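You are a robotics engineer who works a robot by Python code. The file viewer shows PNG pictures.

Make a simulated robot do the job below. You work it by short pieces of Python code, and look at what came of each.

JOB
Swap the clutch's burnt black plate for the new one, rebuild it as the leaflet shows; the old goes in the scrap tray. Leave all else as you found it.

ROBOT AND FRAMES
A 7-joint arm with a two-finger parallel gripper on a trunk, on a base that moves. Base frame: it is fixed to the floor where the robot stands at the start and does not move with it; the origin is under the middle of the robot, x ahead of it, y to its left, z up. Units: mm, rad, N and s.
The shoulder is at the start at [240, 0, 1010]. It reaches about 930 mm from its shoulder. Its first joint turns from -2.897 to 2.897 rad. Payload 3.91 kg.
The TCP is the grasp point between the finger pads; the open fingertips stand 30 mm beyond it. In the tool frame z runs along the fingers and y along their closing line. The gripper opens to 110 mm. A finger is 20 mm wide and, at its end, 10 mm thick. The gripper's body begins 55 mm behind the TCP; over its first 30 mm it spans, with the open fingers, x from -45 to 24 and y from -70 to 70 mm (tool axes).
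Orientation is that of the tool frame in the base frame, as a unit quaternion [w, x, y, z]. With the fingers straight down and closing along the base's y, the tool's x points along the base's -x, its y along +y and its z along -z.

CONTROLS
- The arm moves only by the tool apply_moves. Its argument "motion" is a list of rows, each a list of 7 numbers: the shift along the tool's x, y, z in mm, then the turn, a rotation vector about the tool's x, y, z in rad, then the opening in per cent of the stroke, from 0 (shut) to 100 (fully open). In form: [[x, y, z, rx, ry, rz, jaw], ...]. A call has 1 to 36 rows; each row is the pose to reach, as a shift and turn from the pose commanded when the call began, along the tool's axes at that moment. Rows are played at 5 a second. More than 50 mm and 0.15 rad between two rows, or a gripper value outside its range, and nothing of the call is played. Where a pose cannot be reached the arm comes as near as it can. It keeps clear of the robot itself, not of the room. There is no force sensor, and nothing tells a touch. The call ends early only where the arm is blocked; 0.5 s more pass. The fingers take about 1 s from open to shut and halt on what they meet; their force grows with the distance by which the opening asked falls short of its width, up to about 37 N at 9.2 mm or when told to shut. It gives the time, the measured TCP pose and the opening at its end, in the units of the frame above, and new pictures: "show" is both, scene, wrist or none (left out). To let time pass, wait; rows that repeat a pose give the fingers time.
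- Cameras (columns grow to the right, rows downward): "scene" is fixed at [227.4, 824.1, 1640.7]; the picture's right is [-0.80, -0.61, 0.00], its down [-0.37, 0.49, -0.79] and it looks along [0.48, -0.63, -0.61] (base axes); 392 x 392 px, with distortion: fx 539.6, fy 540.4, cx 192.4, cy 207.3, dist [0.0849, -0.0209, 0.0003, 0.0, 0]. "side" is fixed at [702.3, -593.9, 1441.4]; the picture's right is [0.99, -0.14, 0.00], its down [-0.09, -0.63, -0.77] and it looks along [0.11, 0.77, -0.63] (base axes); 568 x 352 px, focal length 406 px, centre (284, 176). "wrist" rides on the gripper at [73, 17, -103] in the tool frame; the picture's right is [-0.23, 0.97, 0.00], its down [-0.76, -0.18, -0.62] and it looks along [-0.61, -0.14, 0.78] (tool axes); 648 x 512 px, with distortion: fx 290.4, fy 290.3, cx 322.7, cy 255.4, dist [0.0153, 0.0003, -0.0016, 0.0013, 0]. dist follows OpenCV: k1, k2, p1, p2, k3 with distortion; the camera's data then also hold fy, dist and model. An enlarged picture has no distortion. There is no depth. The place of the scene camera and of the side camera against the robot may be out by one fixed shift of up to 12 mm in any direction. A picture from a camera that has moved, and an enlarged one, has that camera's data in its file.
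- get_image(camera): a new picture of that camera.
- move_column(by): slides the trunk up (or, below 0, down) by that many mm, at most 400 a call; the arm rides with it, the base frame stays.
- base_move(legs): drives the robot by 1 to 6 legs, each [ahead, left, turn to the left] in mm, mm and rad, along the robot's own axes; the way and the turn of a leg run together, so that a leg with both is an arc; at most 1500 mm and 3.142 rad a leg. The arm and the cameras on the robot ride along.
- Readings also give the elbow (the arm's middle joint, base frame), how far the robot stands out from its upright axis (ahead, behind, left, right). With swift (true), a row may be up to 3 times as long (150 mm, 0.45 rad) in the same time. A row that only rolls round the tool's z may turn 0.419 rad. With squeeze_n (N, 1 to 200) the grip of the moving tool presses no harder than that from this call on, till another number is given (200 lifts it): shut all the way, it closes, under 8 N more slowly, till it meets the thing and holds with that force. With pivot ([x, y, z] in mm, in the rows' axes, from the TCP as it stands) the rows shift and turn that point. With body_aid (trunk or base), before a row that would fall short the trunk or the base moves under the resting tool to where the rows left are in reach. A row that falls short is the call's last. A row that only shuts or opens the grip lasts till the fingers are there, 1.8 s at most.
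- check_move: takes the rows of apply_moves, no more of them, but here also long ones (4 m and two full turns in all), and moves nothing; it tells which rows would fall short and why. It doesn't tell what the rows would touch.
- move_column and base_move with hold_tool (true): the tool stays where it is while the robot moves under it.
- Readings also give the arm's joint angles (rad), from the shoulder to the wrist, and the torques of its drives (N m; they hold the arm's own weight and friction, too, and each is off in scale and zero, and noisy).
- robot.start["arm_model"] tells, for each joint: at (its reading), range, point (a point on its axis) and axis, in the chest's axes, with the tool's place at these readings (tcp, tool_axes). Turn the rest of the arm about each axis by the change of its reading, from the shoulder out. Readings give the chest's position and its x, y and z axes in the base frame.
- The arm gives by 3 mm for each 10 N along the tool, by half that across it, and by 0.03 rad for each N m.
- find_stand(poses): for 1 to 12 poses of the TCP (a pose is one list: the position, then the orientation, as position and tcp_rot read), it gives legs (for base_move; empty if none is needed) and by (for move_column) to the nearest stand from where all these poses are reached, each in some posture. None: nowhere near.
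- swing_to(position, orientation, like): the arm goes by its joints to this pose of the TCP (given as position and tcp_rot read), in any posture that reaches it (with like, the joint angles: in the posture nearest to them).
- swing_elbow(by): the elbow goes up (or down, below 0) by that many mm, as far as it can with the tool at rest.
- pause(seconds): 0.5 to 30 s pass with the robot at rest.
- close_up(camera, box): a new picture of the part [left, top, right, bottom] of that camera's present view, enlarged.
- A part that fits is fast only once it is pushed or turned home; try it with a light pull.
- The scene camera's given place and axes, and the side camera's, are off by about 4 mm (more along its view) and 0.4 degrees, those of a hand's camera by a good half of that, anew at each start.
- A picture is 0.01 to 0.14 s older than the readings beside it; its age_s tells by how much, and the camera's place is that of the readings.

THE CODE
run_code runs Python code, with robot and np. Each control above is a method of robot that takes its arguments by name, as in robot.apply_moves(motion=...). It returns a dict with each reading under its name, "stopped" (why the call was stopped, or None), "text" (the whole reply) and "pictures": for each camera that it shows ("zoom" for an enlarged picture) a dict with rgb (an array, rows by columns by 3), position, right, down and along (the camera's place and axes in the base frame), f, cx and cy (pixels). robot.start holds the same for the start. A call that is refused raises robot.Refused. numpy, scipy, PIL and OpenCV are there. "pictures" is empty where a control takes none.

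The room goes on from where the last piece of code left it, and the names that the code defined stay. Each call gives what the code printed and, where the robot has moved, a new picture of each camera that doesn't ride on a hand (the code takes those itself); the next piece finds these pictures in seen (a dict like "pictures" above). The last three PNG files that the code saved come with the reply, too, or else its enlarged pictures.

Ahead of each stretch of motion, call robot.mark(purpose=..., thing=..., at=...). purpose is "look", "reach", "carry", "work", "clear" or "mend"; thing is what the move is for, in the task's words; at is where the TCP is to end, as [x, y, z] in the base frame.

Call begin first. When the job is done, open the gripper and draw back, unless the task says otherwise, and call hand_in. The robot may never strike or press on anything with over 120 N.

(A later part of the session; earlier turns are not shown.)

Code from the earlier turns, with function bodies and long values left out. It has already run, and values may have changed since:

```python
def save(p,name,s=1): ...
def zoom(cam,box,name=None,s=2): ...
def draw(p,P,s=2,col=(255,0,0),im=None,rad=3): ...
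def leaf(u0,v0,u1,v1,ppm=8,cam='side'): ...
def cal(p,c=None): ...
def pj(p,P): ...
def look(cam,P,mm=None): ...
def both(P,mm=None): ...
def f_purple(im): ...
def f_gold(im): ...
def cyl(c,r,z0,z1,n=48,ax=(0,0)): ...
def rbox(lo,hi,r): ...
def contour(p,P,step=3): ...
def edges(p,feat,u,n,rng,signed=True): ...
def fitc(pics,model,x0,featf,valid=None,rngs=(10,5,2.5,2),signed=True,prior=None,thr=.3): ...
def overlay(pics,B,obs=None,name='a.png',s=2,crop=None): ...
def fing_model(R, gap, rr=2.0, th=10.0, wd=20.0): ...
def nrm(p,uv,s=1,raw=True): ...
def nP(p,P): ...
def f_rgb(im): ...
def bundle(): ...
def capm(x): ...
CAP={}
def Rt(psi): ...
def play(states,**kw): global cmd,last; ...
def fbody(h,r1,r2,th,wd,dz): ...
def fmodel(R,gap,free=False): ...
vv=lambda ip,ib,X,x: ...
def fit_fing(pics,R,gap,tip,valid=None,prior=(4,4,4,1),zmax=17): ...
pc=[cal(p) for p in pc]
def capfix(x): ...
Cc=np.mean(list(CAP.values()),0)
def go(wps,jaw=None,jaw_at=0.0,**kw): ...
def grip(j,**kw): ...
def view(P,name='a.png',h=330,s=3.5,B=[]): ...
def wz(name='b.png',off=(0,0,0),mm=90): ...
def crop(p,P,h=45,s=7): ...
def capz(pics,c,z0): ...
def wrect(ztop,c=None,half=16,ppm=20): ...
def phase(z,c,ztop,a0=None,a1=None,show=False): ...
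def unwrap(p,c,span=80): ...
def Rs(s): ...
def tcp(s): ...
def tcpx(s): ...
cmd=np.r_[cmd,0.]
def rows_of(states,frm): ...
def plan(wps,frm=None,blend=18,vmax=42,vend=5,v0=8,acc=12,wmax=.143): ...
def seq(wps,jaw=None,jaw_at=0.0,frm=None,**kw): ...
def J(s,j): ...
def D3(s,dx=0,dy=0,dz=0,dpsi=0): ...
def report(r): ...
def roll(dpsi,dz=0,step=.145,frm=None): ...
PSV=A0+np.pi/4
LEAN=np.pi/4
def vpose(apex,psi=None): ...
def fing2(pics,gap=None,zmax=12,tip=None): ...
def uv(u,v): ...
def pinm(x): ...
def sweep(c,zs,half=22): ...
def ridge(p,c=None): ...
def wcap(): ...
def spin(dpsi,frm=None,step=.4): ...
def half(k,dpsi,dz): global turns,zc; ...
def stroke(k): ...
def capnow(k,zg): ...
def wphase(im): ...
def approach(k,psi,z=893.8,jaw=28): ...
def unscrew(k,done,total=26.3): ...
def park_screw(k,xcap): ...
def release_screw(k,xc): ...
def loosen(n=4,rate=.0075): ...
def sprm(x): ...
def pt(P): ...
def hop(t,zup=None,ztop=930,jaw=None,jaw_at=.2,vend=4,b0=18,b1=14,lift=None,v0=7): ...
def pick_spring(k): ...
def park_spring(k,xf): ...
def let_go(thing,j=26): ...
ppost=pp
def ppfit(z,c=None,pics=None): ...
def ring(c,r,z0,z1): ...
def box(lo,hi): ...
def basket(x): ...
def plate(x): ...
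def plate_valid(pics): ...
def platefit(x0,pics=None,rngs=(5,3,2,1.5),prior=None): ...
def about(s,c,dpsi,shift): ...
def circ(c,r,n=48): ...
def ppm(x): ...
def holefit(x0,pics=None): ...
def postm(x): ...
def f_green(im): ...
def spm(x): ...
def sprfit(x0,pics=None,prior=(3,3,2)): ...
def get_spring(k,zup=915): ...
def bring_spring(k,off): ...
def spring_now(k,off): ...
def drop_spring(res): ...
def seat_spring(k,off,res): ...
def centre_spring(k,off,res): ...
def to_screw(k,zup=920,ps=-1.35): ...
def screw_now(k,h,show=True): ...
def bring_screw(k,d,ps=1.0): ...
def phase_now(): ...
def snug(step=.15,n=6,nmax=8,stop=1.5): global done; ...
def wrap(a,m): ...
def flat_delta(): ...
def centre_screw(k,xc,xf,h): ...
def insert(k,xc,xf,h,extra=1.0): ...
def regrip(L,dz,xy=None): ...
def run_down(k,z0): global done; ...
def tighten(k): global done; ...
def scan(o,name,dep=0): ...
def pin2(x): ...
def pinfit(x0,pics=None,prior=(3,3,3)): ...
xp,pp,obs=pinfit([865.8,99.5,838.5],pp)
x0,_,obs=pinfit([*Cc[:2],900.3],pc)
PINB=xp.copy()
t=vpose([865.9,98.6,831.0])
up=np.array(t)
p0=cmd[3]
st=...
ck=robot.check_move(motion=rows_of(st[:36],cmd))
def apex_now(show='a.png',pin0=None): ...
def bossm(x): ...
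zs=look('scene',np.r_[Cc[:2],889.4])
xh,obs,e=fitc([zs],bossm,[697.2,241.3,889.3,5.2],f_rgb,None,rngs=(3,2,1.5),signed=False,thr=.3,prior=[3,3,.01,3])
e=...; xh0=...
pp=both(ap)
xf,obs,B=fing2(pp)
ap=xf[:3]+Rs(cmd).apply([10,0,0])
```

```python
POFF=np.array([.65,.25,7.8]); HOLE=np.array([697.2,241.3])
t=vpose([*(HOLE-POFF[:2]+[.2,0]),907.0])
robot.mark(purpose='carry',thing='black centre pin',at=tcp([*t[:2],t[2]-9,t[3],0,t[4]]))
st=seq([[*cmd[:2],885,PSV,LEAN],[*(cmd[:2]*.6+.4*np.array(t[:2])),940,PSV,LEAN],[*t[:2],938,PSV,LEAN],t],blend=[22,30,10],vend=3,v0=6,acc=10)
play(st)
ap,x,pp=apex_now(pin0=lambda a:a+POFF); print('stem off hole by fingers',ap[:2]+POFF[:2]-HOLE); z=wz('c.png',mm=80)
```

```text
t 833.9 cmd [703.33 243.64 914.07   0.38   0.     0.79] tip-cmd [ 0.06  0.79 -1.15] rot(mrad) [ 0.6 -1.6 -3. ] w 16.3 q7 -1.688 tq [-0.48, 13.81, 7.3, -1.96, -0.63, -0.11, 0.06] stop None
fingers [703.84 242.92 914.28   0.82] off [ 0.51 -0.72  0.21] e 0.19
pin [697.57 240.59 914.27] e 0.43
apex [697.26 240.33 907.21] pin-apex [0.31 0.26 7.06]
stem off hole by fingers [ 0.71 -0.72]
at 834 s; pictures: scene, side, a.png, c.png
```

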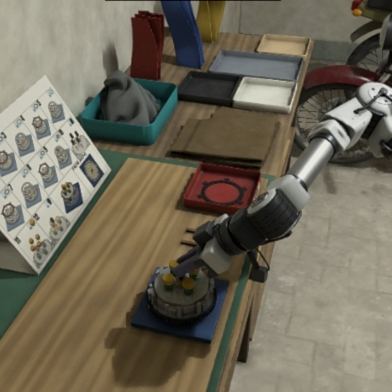

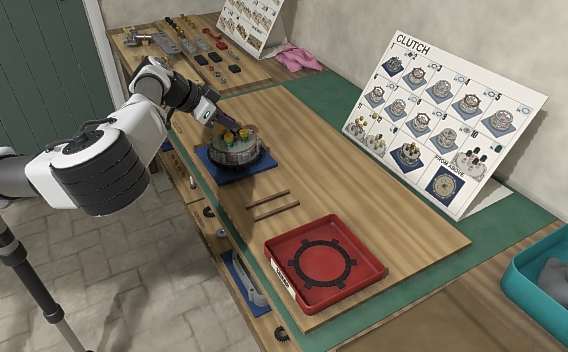

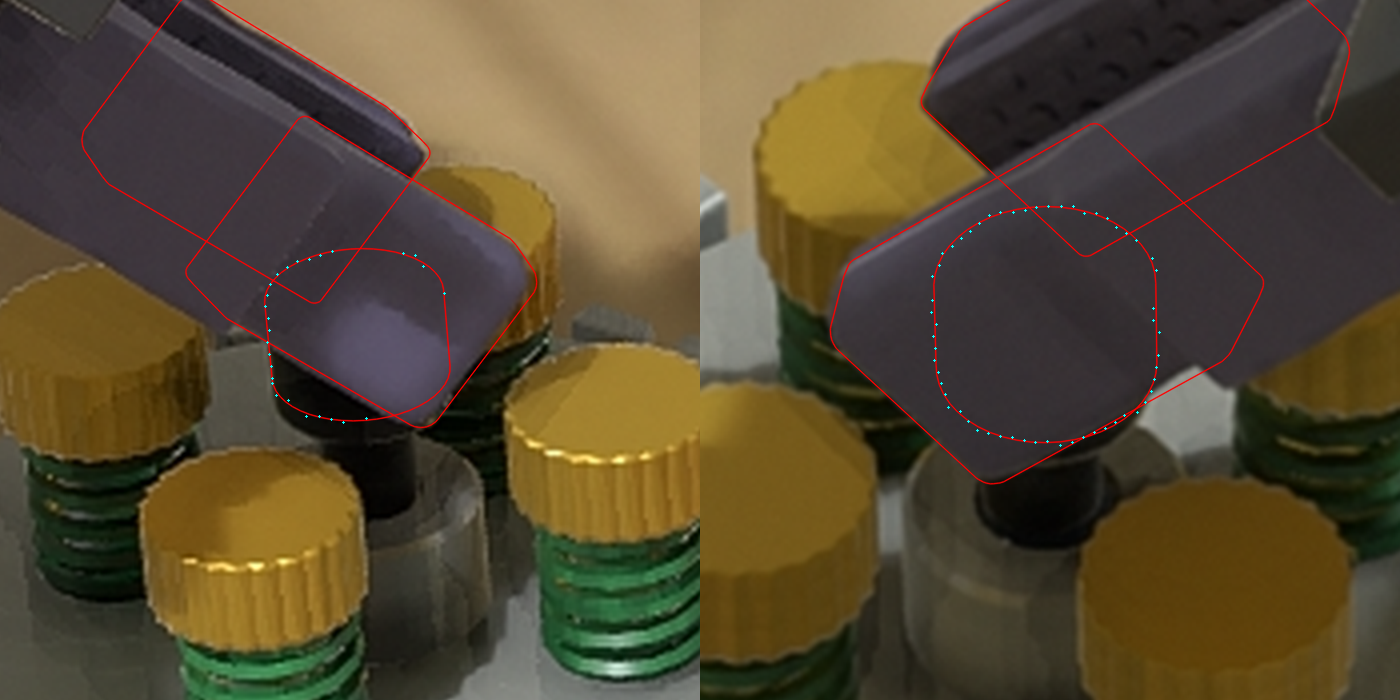

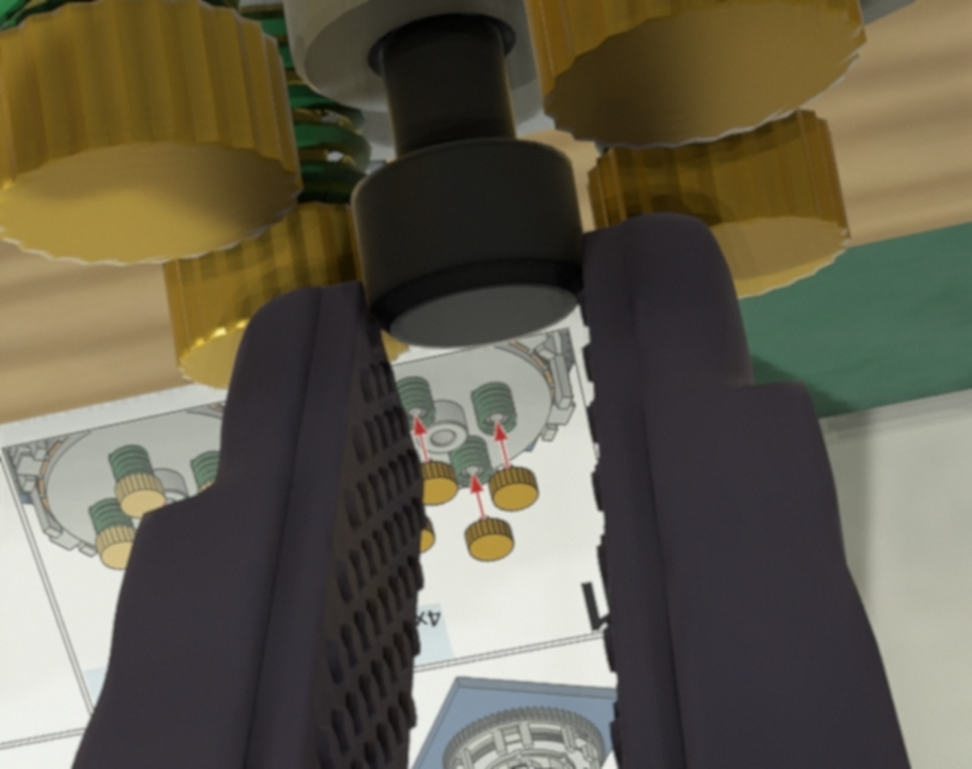

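```python
play([D3(cmd,-.1,.1,-z) for z in (1,2.3,4,6,8,9.3)])
ap,x,pp=apex_now(pin0=lambda a:a+[.3,.3,5]); z=wz('c.png',mm=80)
```

```text
t 835.3 cmd [703.23 243.74 904.77   0.38   0.     0.79] tip-cmd [-1.04  0.49  0.85] rot(mrad) [ 0.6 -1.6 -3. ] w 16.3 q7 -1.674 tq [-0.53, 13.87, 7.05, -1.78, -0.73, -0.19, 0.12] stop None
fingers [703.18 243.65 905.23   0.69] off [-0.05 -0.09  0.46] e 0.20
pin [696.31 241.77 904.51] e 0.34
apex [696.6  241.06 898.16] pin-apex [-0.29  0.71  6.35]
at 835 s; pictures: scene, side, a.png, c.png
```

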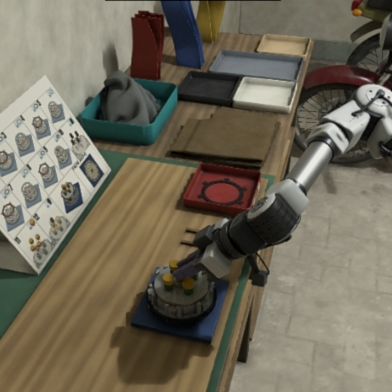

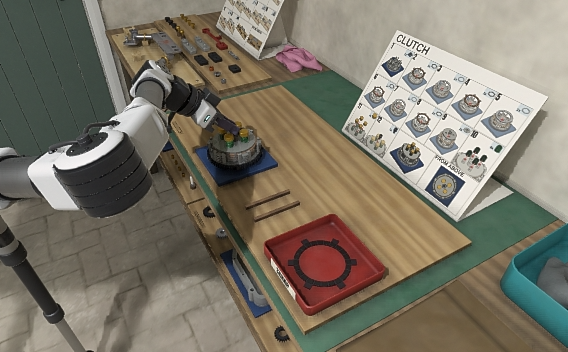

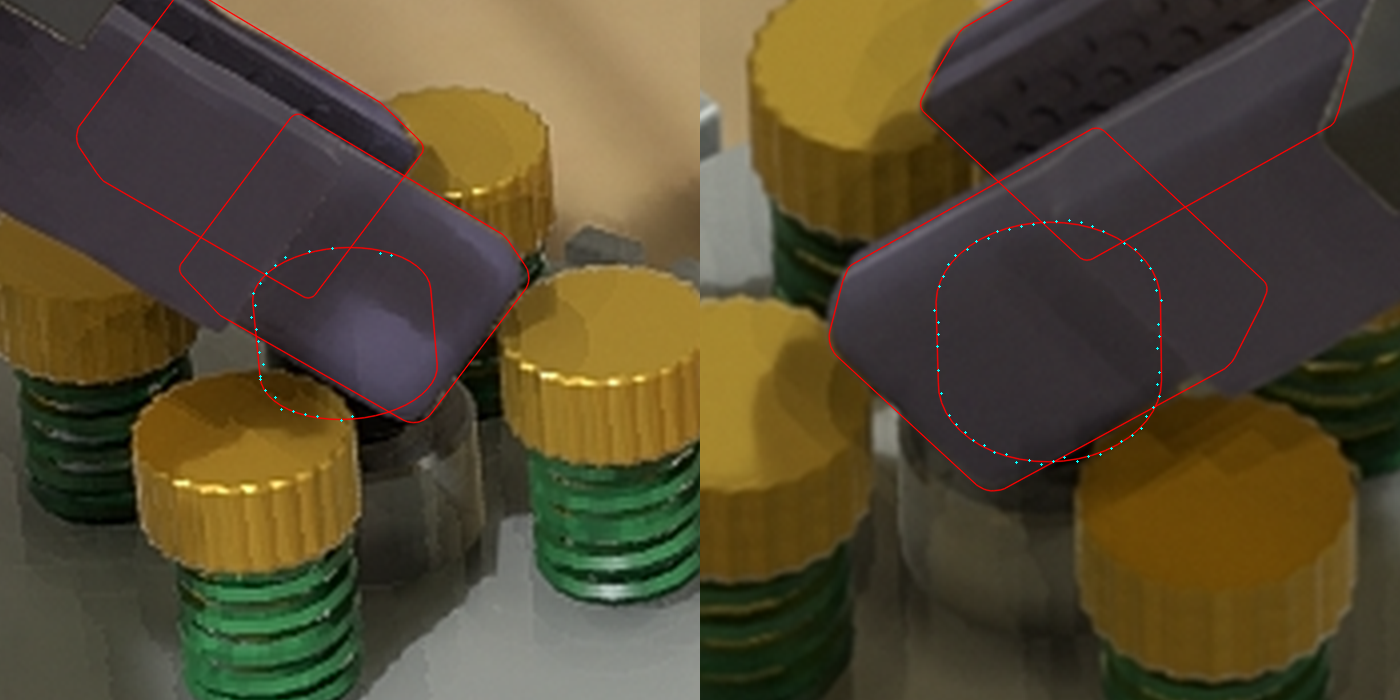

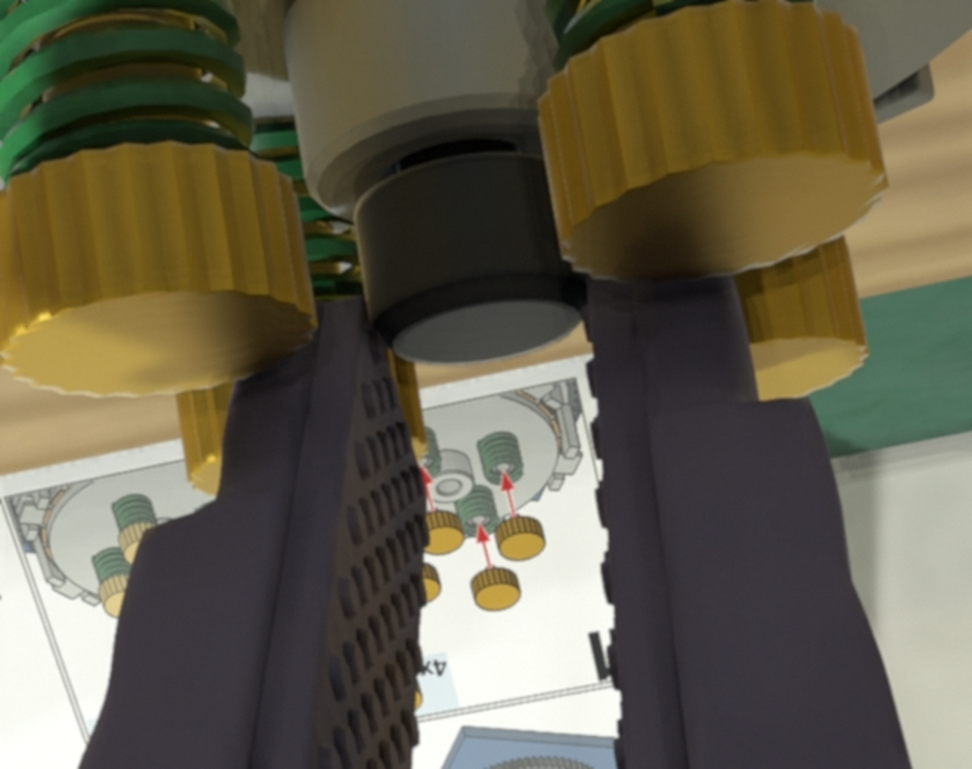

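```python
play([D3(cmd,.2,0,-1.0)])
robot.mark(purpose='clear',thing='black centre pin',at=tcp(D3(cmd,dz=40)))
play([J(cmd,23)])
z=wz('c.png',mm=80)
```

```text
t 835.7 cmd [703.43 243.74 903.77   0.38   0.     0.79] tip-cmd [-1.34  0.29 -0.05] rot(mrad) [ 0.6 -1.6 -3. ] w 16.3 q7 -1.672 tq [-0.45, 13.96, 6.83, -1.88, -0.72, -0.2, 0.03] stop None
t 836.5 cmd [703.43 243.74 903.77   0.38  23.     0.79] tip-cmd [-1.44  0.29 -0.15] rot(mrad) [ 0.6 -1.6 -3. ] w 23.0 q7 -1.672 tq [-0.13, 13.46, 6.88, -1.84, -0.63, -0.14, 0.0] stop None
at 837 s; pictures: scene, side, c.png
```

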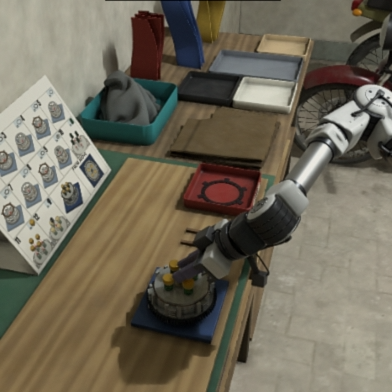

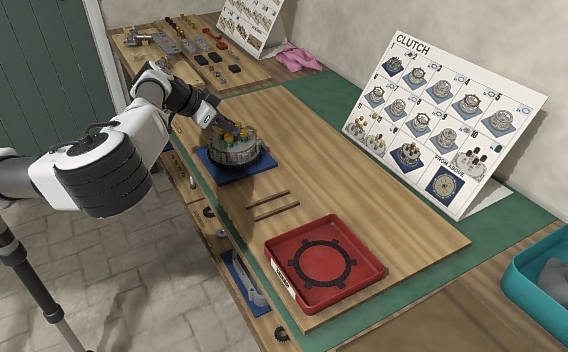

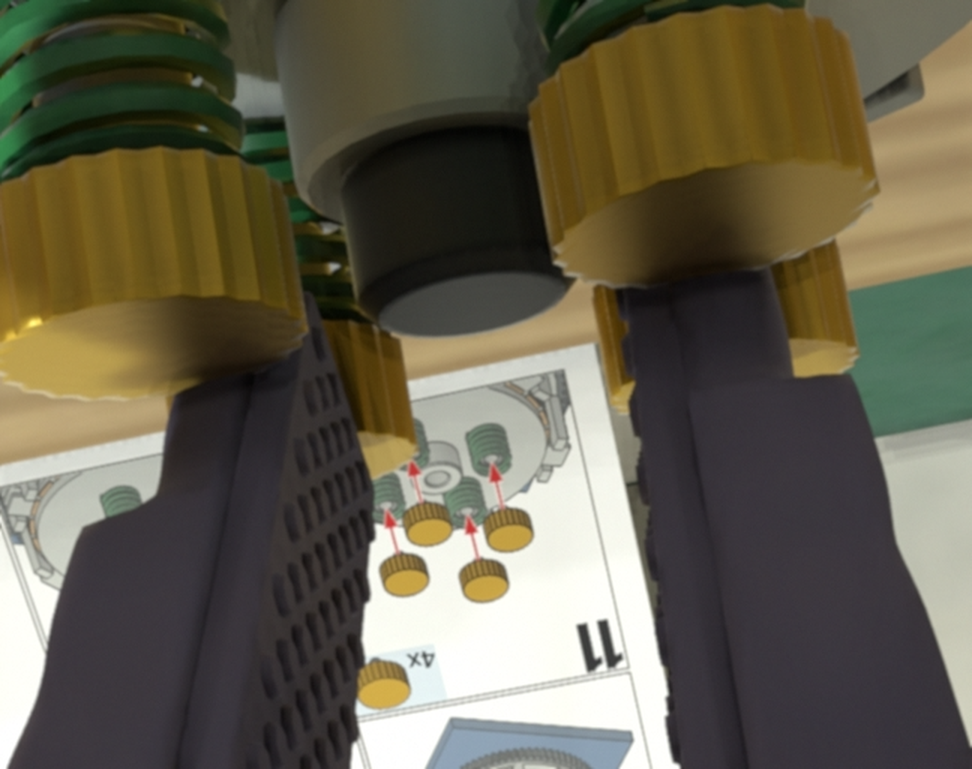

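```python
t=[630,215,1010,PSV,.45]
robot.mark(purpose='clear',thing='the rebuilt clutch',at=tcp([*t[:4],0,t[4]]))
st=seq([[*cmd[:2],945,PSV,LEAN],t],blend=[18],v0=7,vend=6)
k=next(i for i,s in enumerate(st) if s[2]>935)
for s in st[k+1:]: s[4]=80
play(st)
x,pp,obs=pinfit([697.3,241.4,900.3]); print('pin before',x0)
for k in 'WSNE': print(k,capnow(k,906.0)[0],'orig',CAP[k][2])
xp_,pics,B=ppfit(876.1)
now=both(np.r_[Cc[:2],870],190)
overlay(now,[],None,'a.png',1.7); overlay(pc,[],None,'b.png',1.7)
overlay(pp,pin2(x),None,'c.png',5,(x-[0,0,5],300))
```

```text
t 838.3 cmd [ 630.    215.   1010.      0.38   80.      0.45] tip-cmd [-1.38  1.2  -0.82] rot(mrad) [0.6 0.6 0.4] w 80.1 q7 -1.916 tq [-0.84, 13.93, 6.14, -3.64, -0.39, -0.1, 0.08] stop None
pin [697.29 241.82 900.28] e 0.26
pin before [697.11 241.14 900.73]
W [671.46 251.98 905.76] orig 906.1610165111338
S [685.58 215.36 906.15] orig 906.3454283017115
N [708.19 266.57 905.93] orig 906.1657786070667
E [722.44 229.93 905.99] orig 906.3182137159077
plate [697.21 241.28 875.92   0.12  -0.07] e 0.24
at 838 s; pictures: scene, side, a.png, b.png, c.png
```

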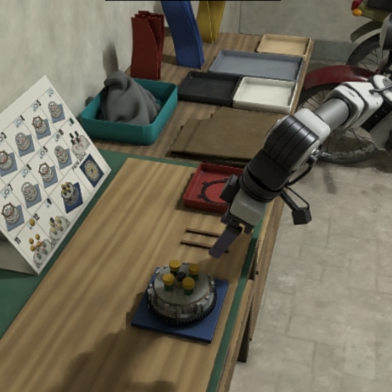

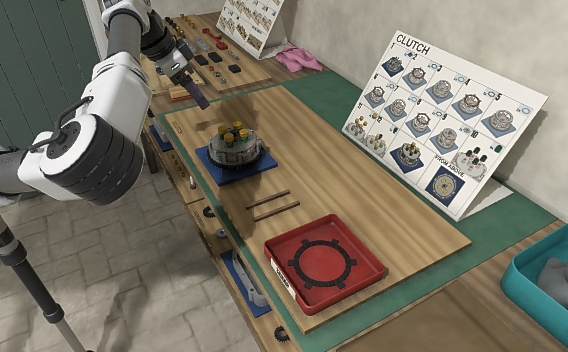

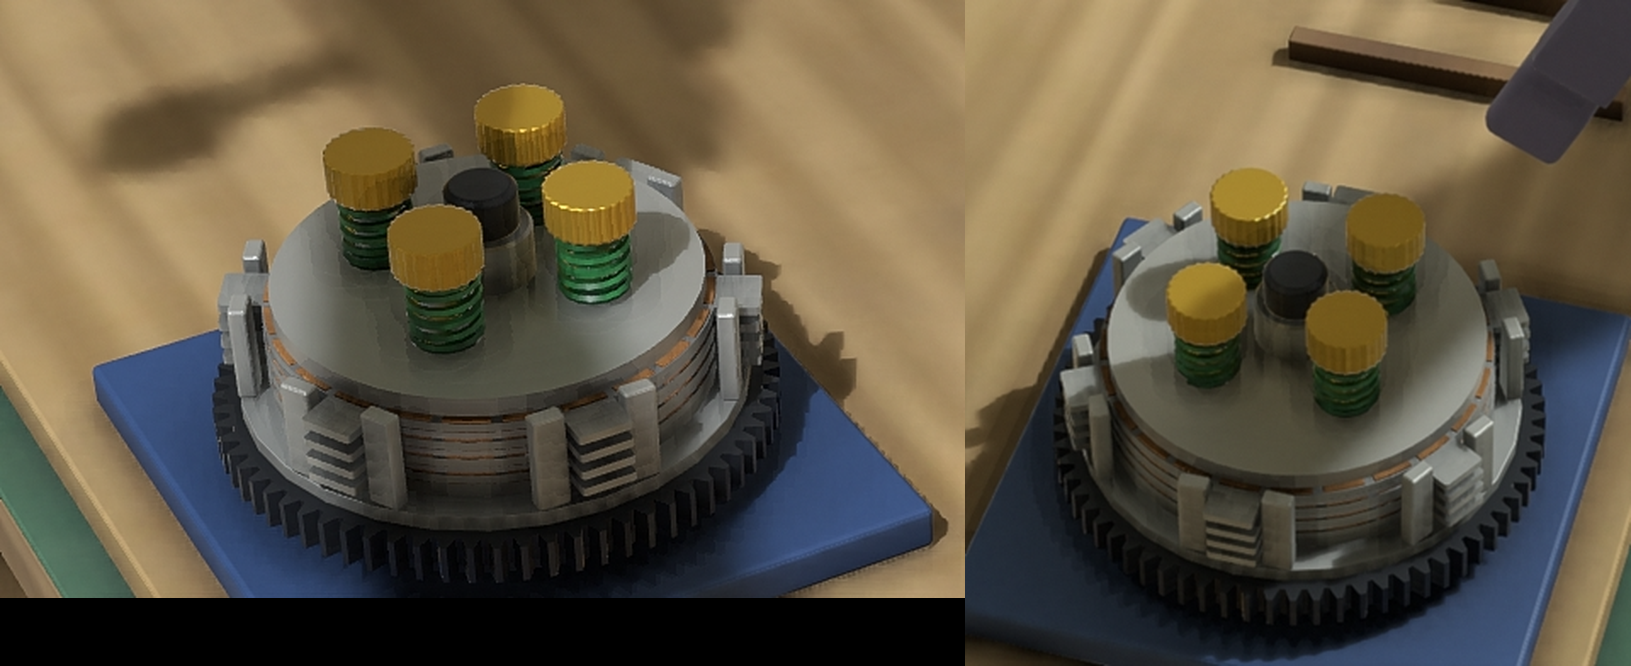

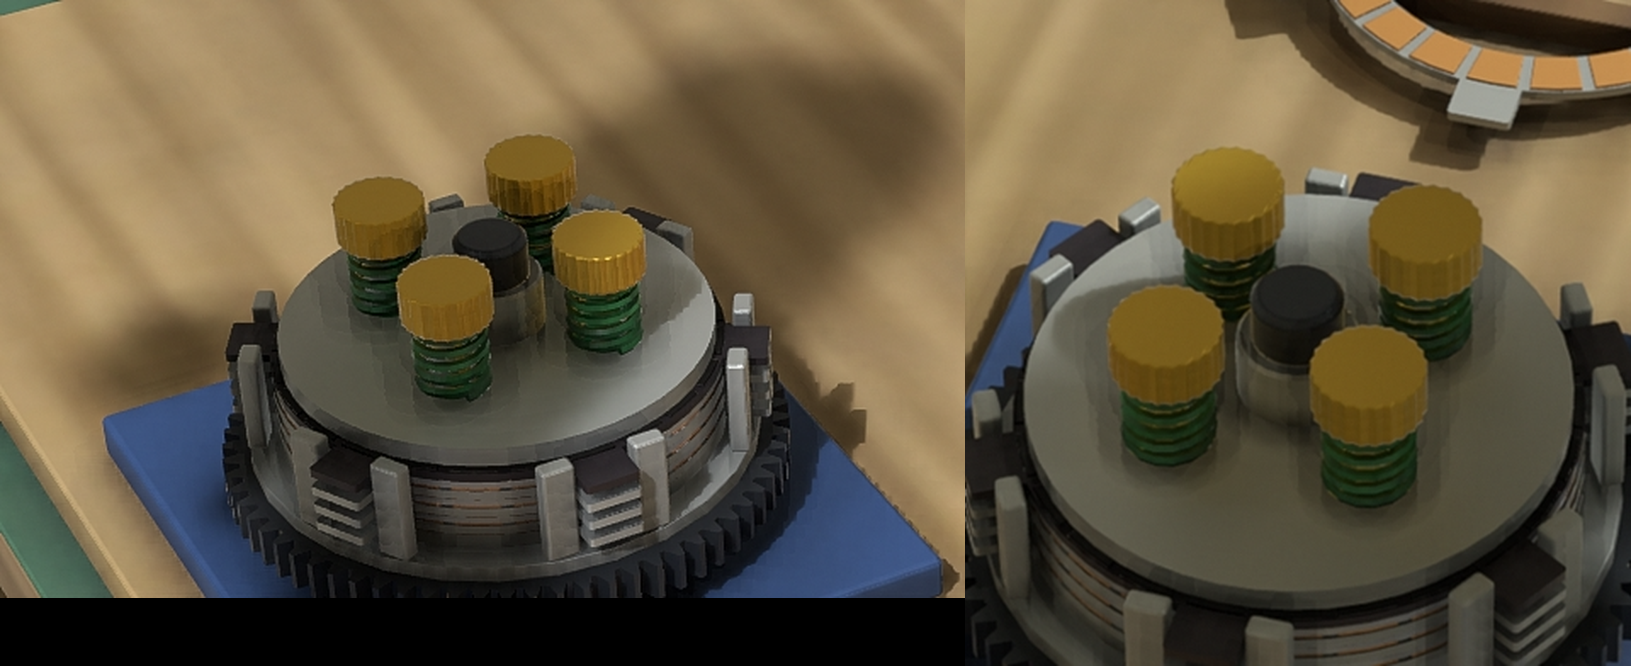

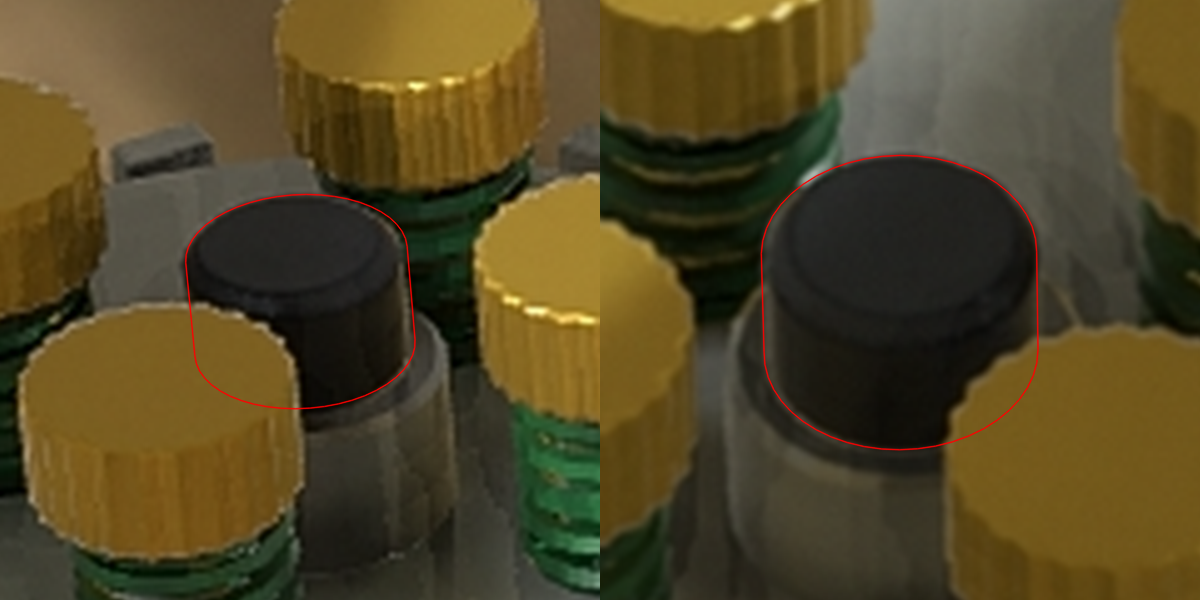

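```python
s0=robot.start['pictures']
a=np.hstack([s0['side']['rgb'],seen['side']['rgb']]); b=np.hstack([s0['scene']['rgb'],seen['scene']['rgb']])
save(np.vstack([a,np.pad(b,((0,0),(0,a.shape[1]-b.shape[1]),(0,0)))]),'a.png',1.4)
z=zoom('side',[335,20,555,225]); save(z['rgb'],'b.png',2.6)
z=zoom('side',[235,180,405,325]); save(z['rgb'],'c.png',1.8)
```

```text
at 838 s; pictures: a.png, b.png, c.png
```

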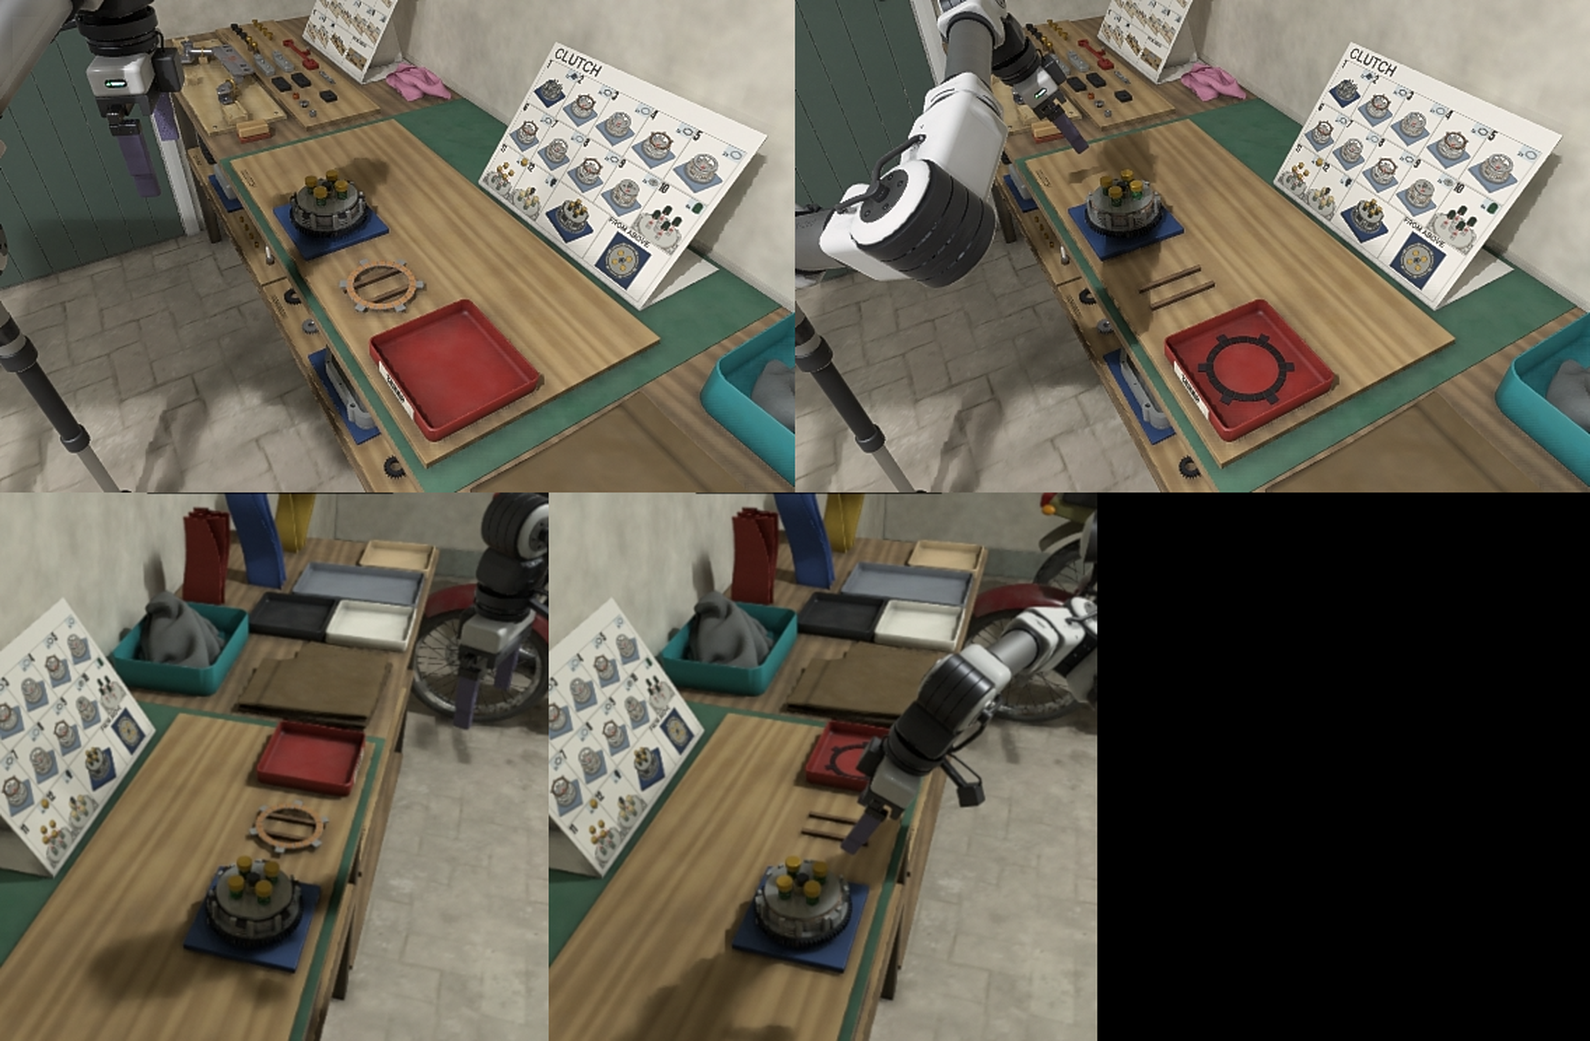

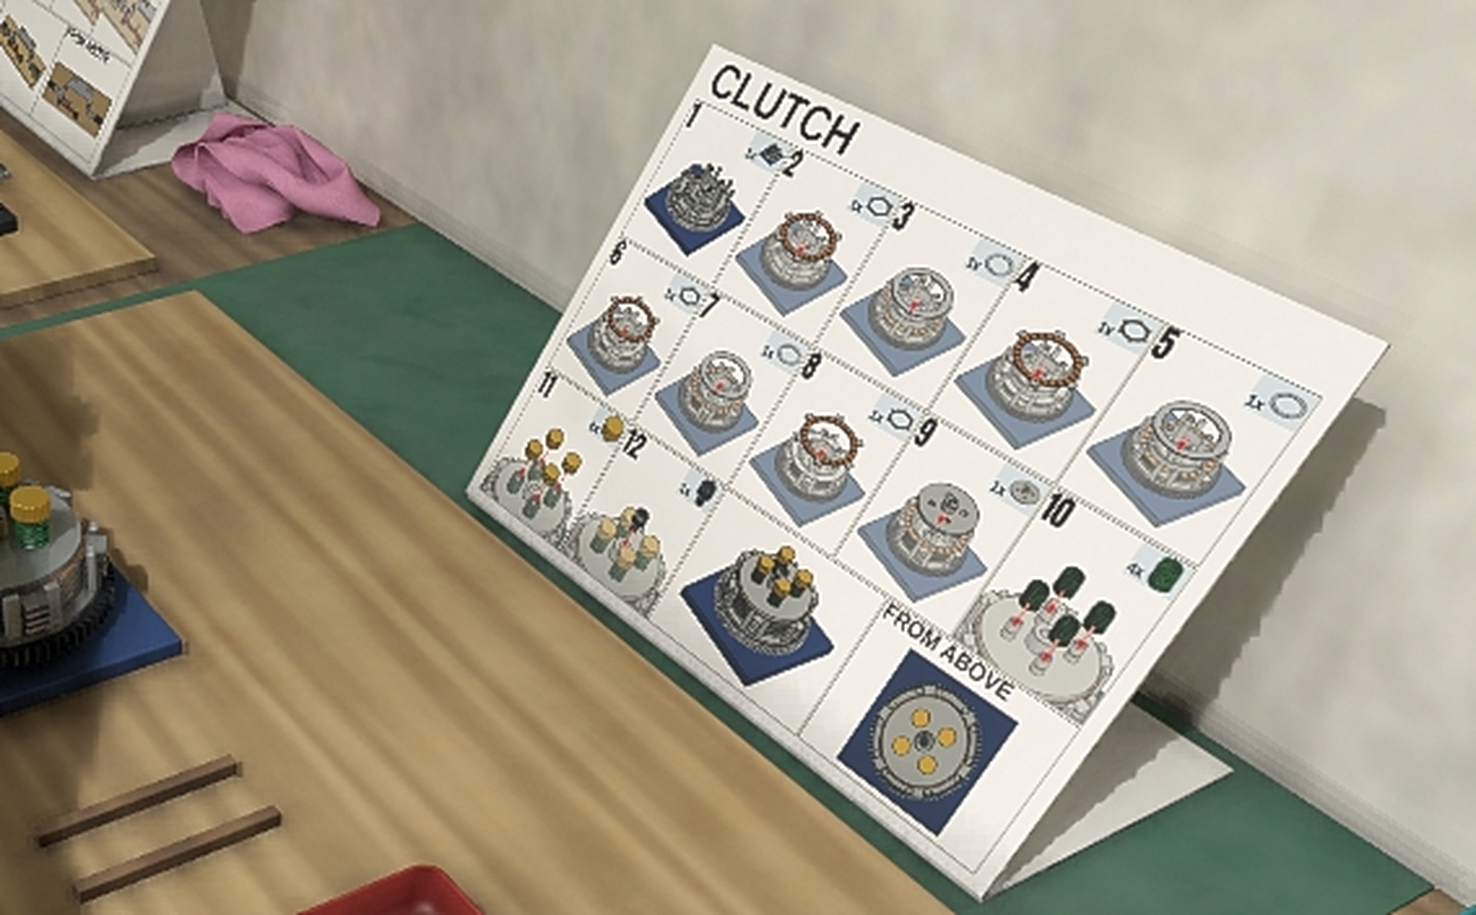

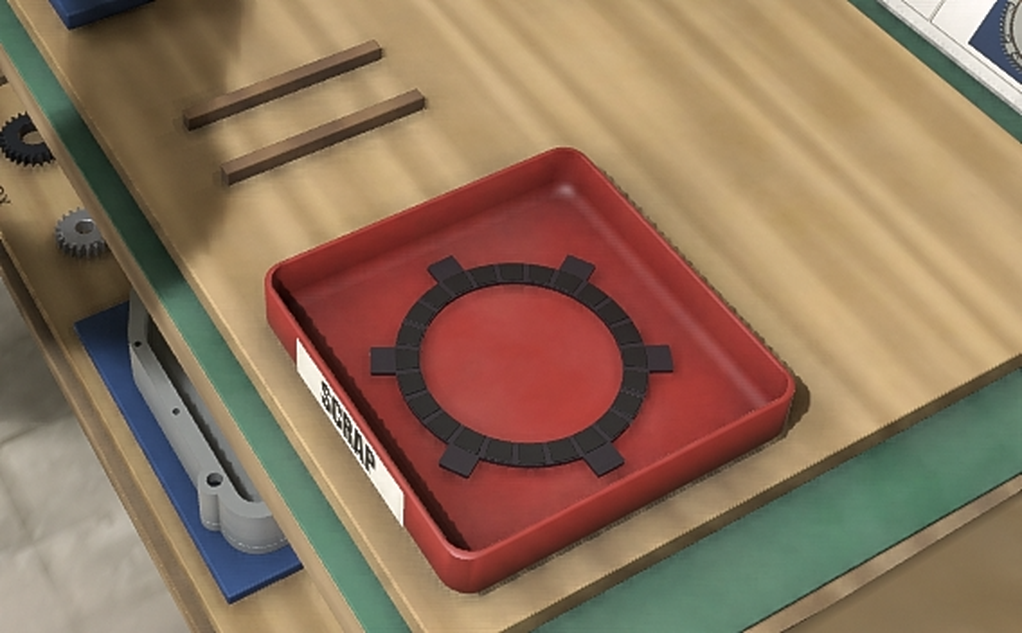

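Request:
hand_in()

```text
Handed in.
```

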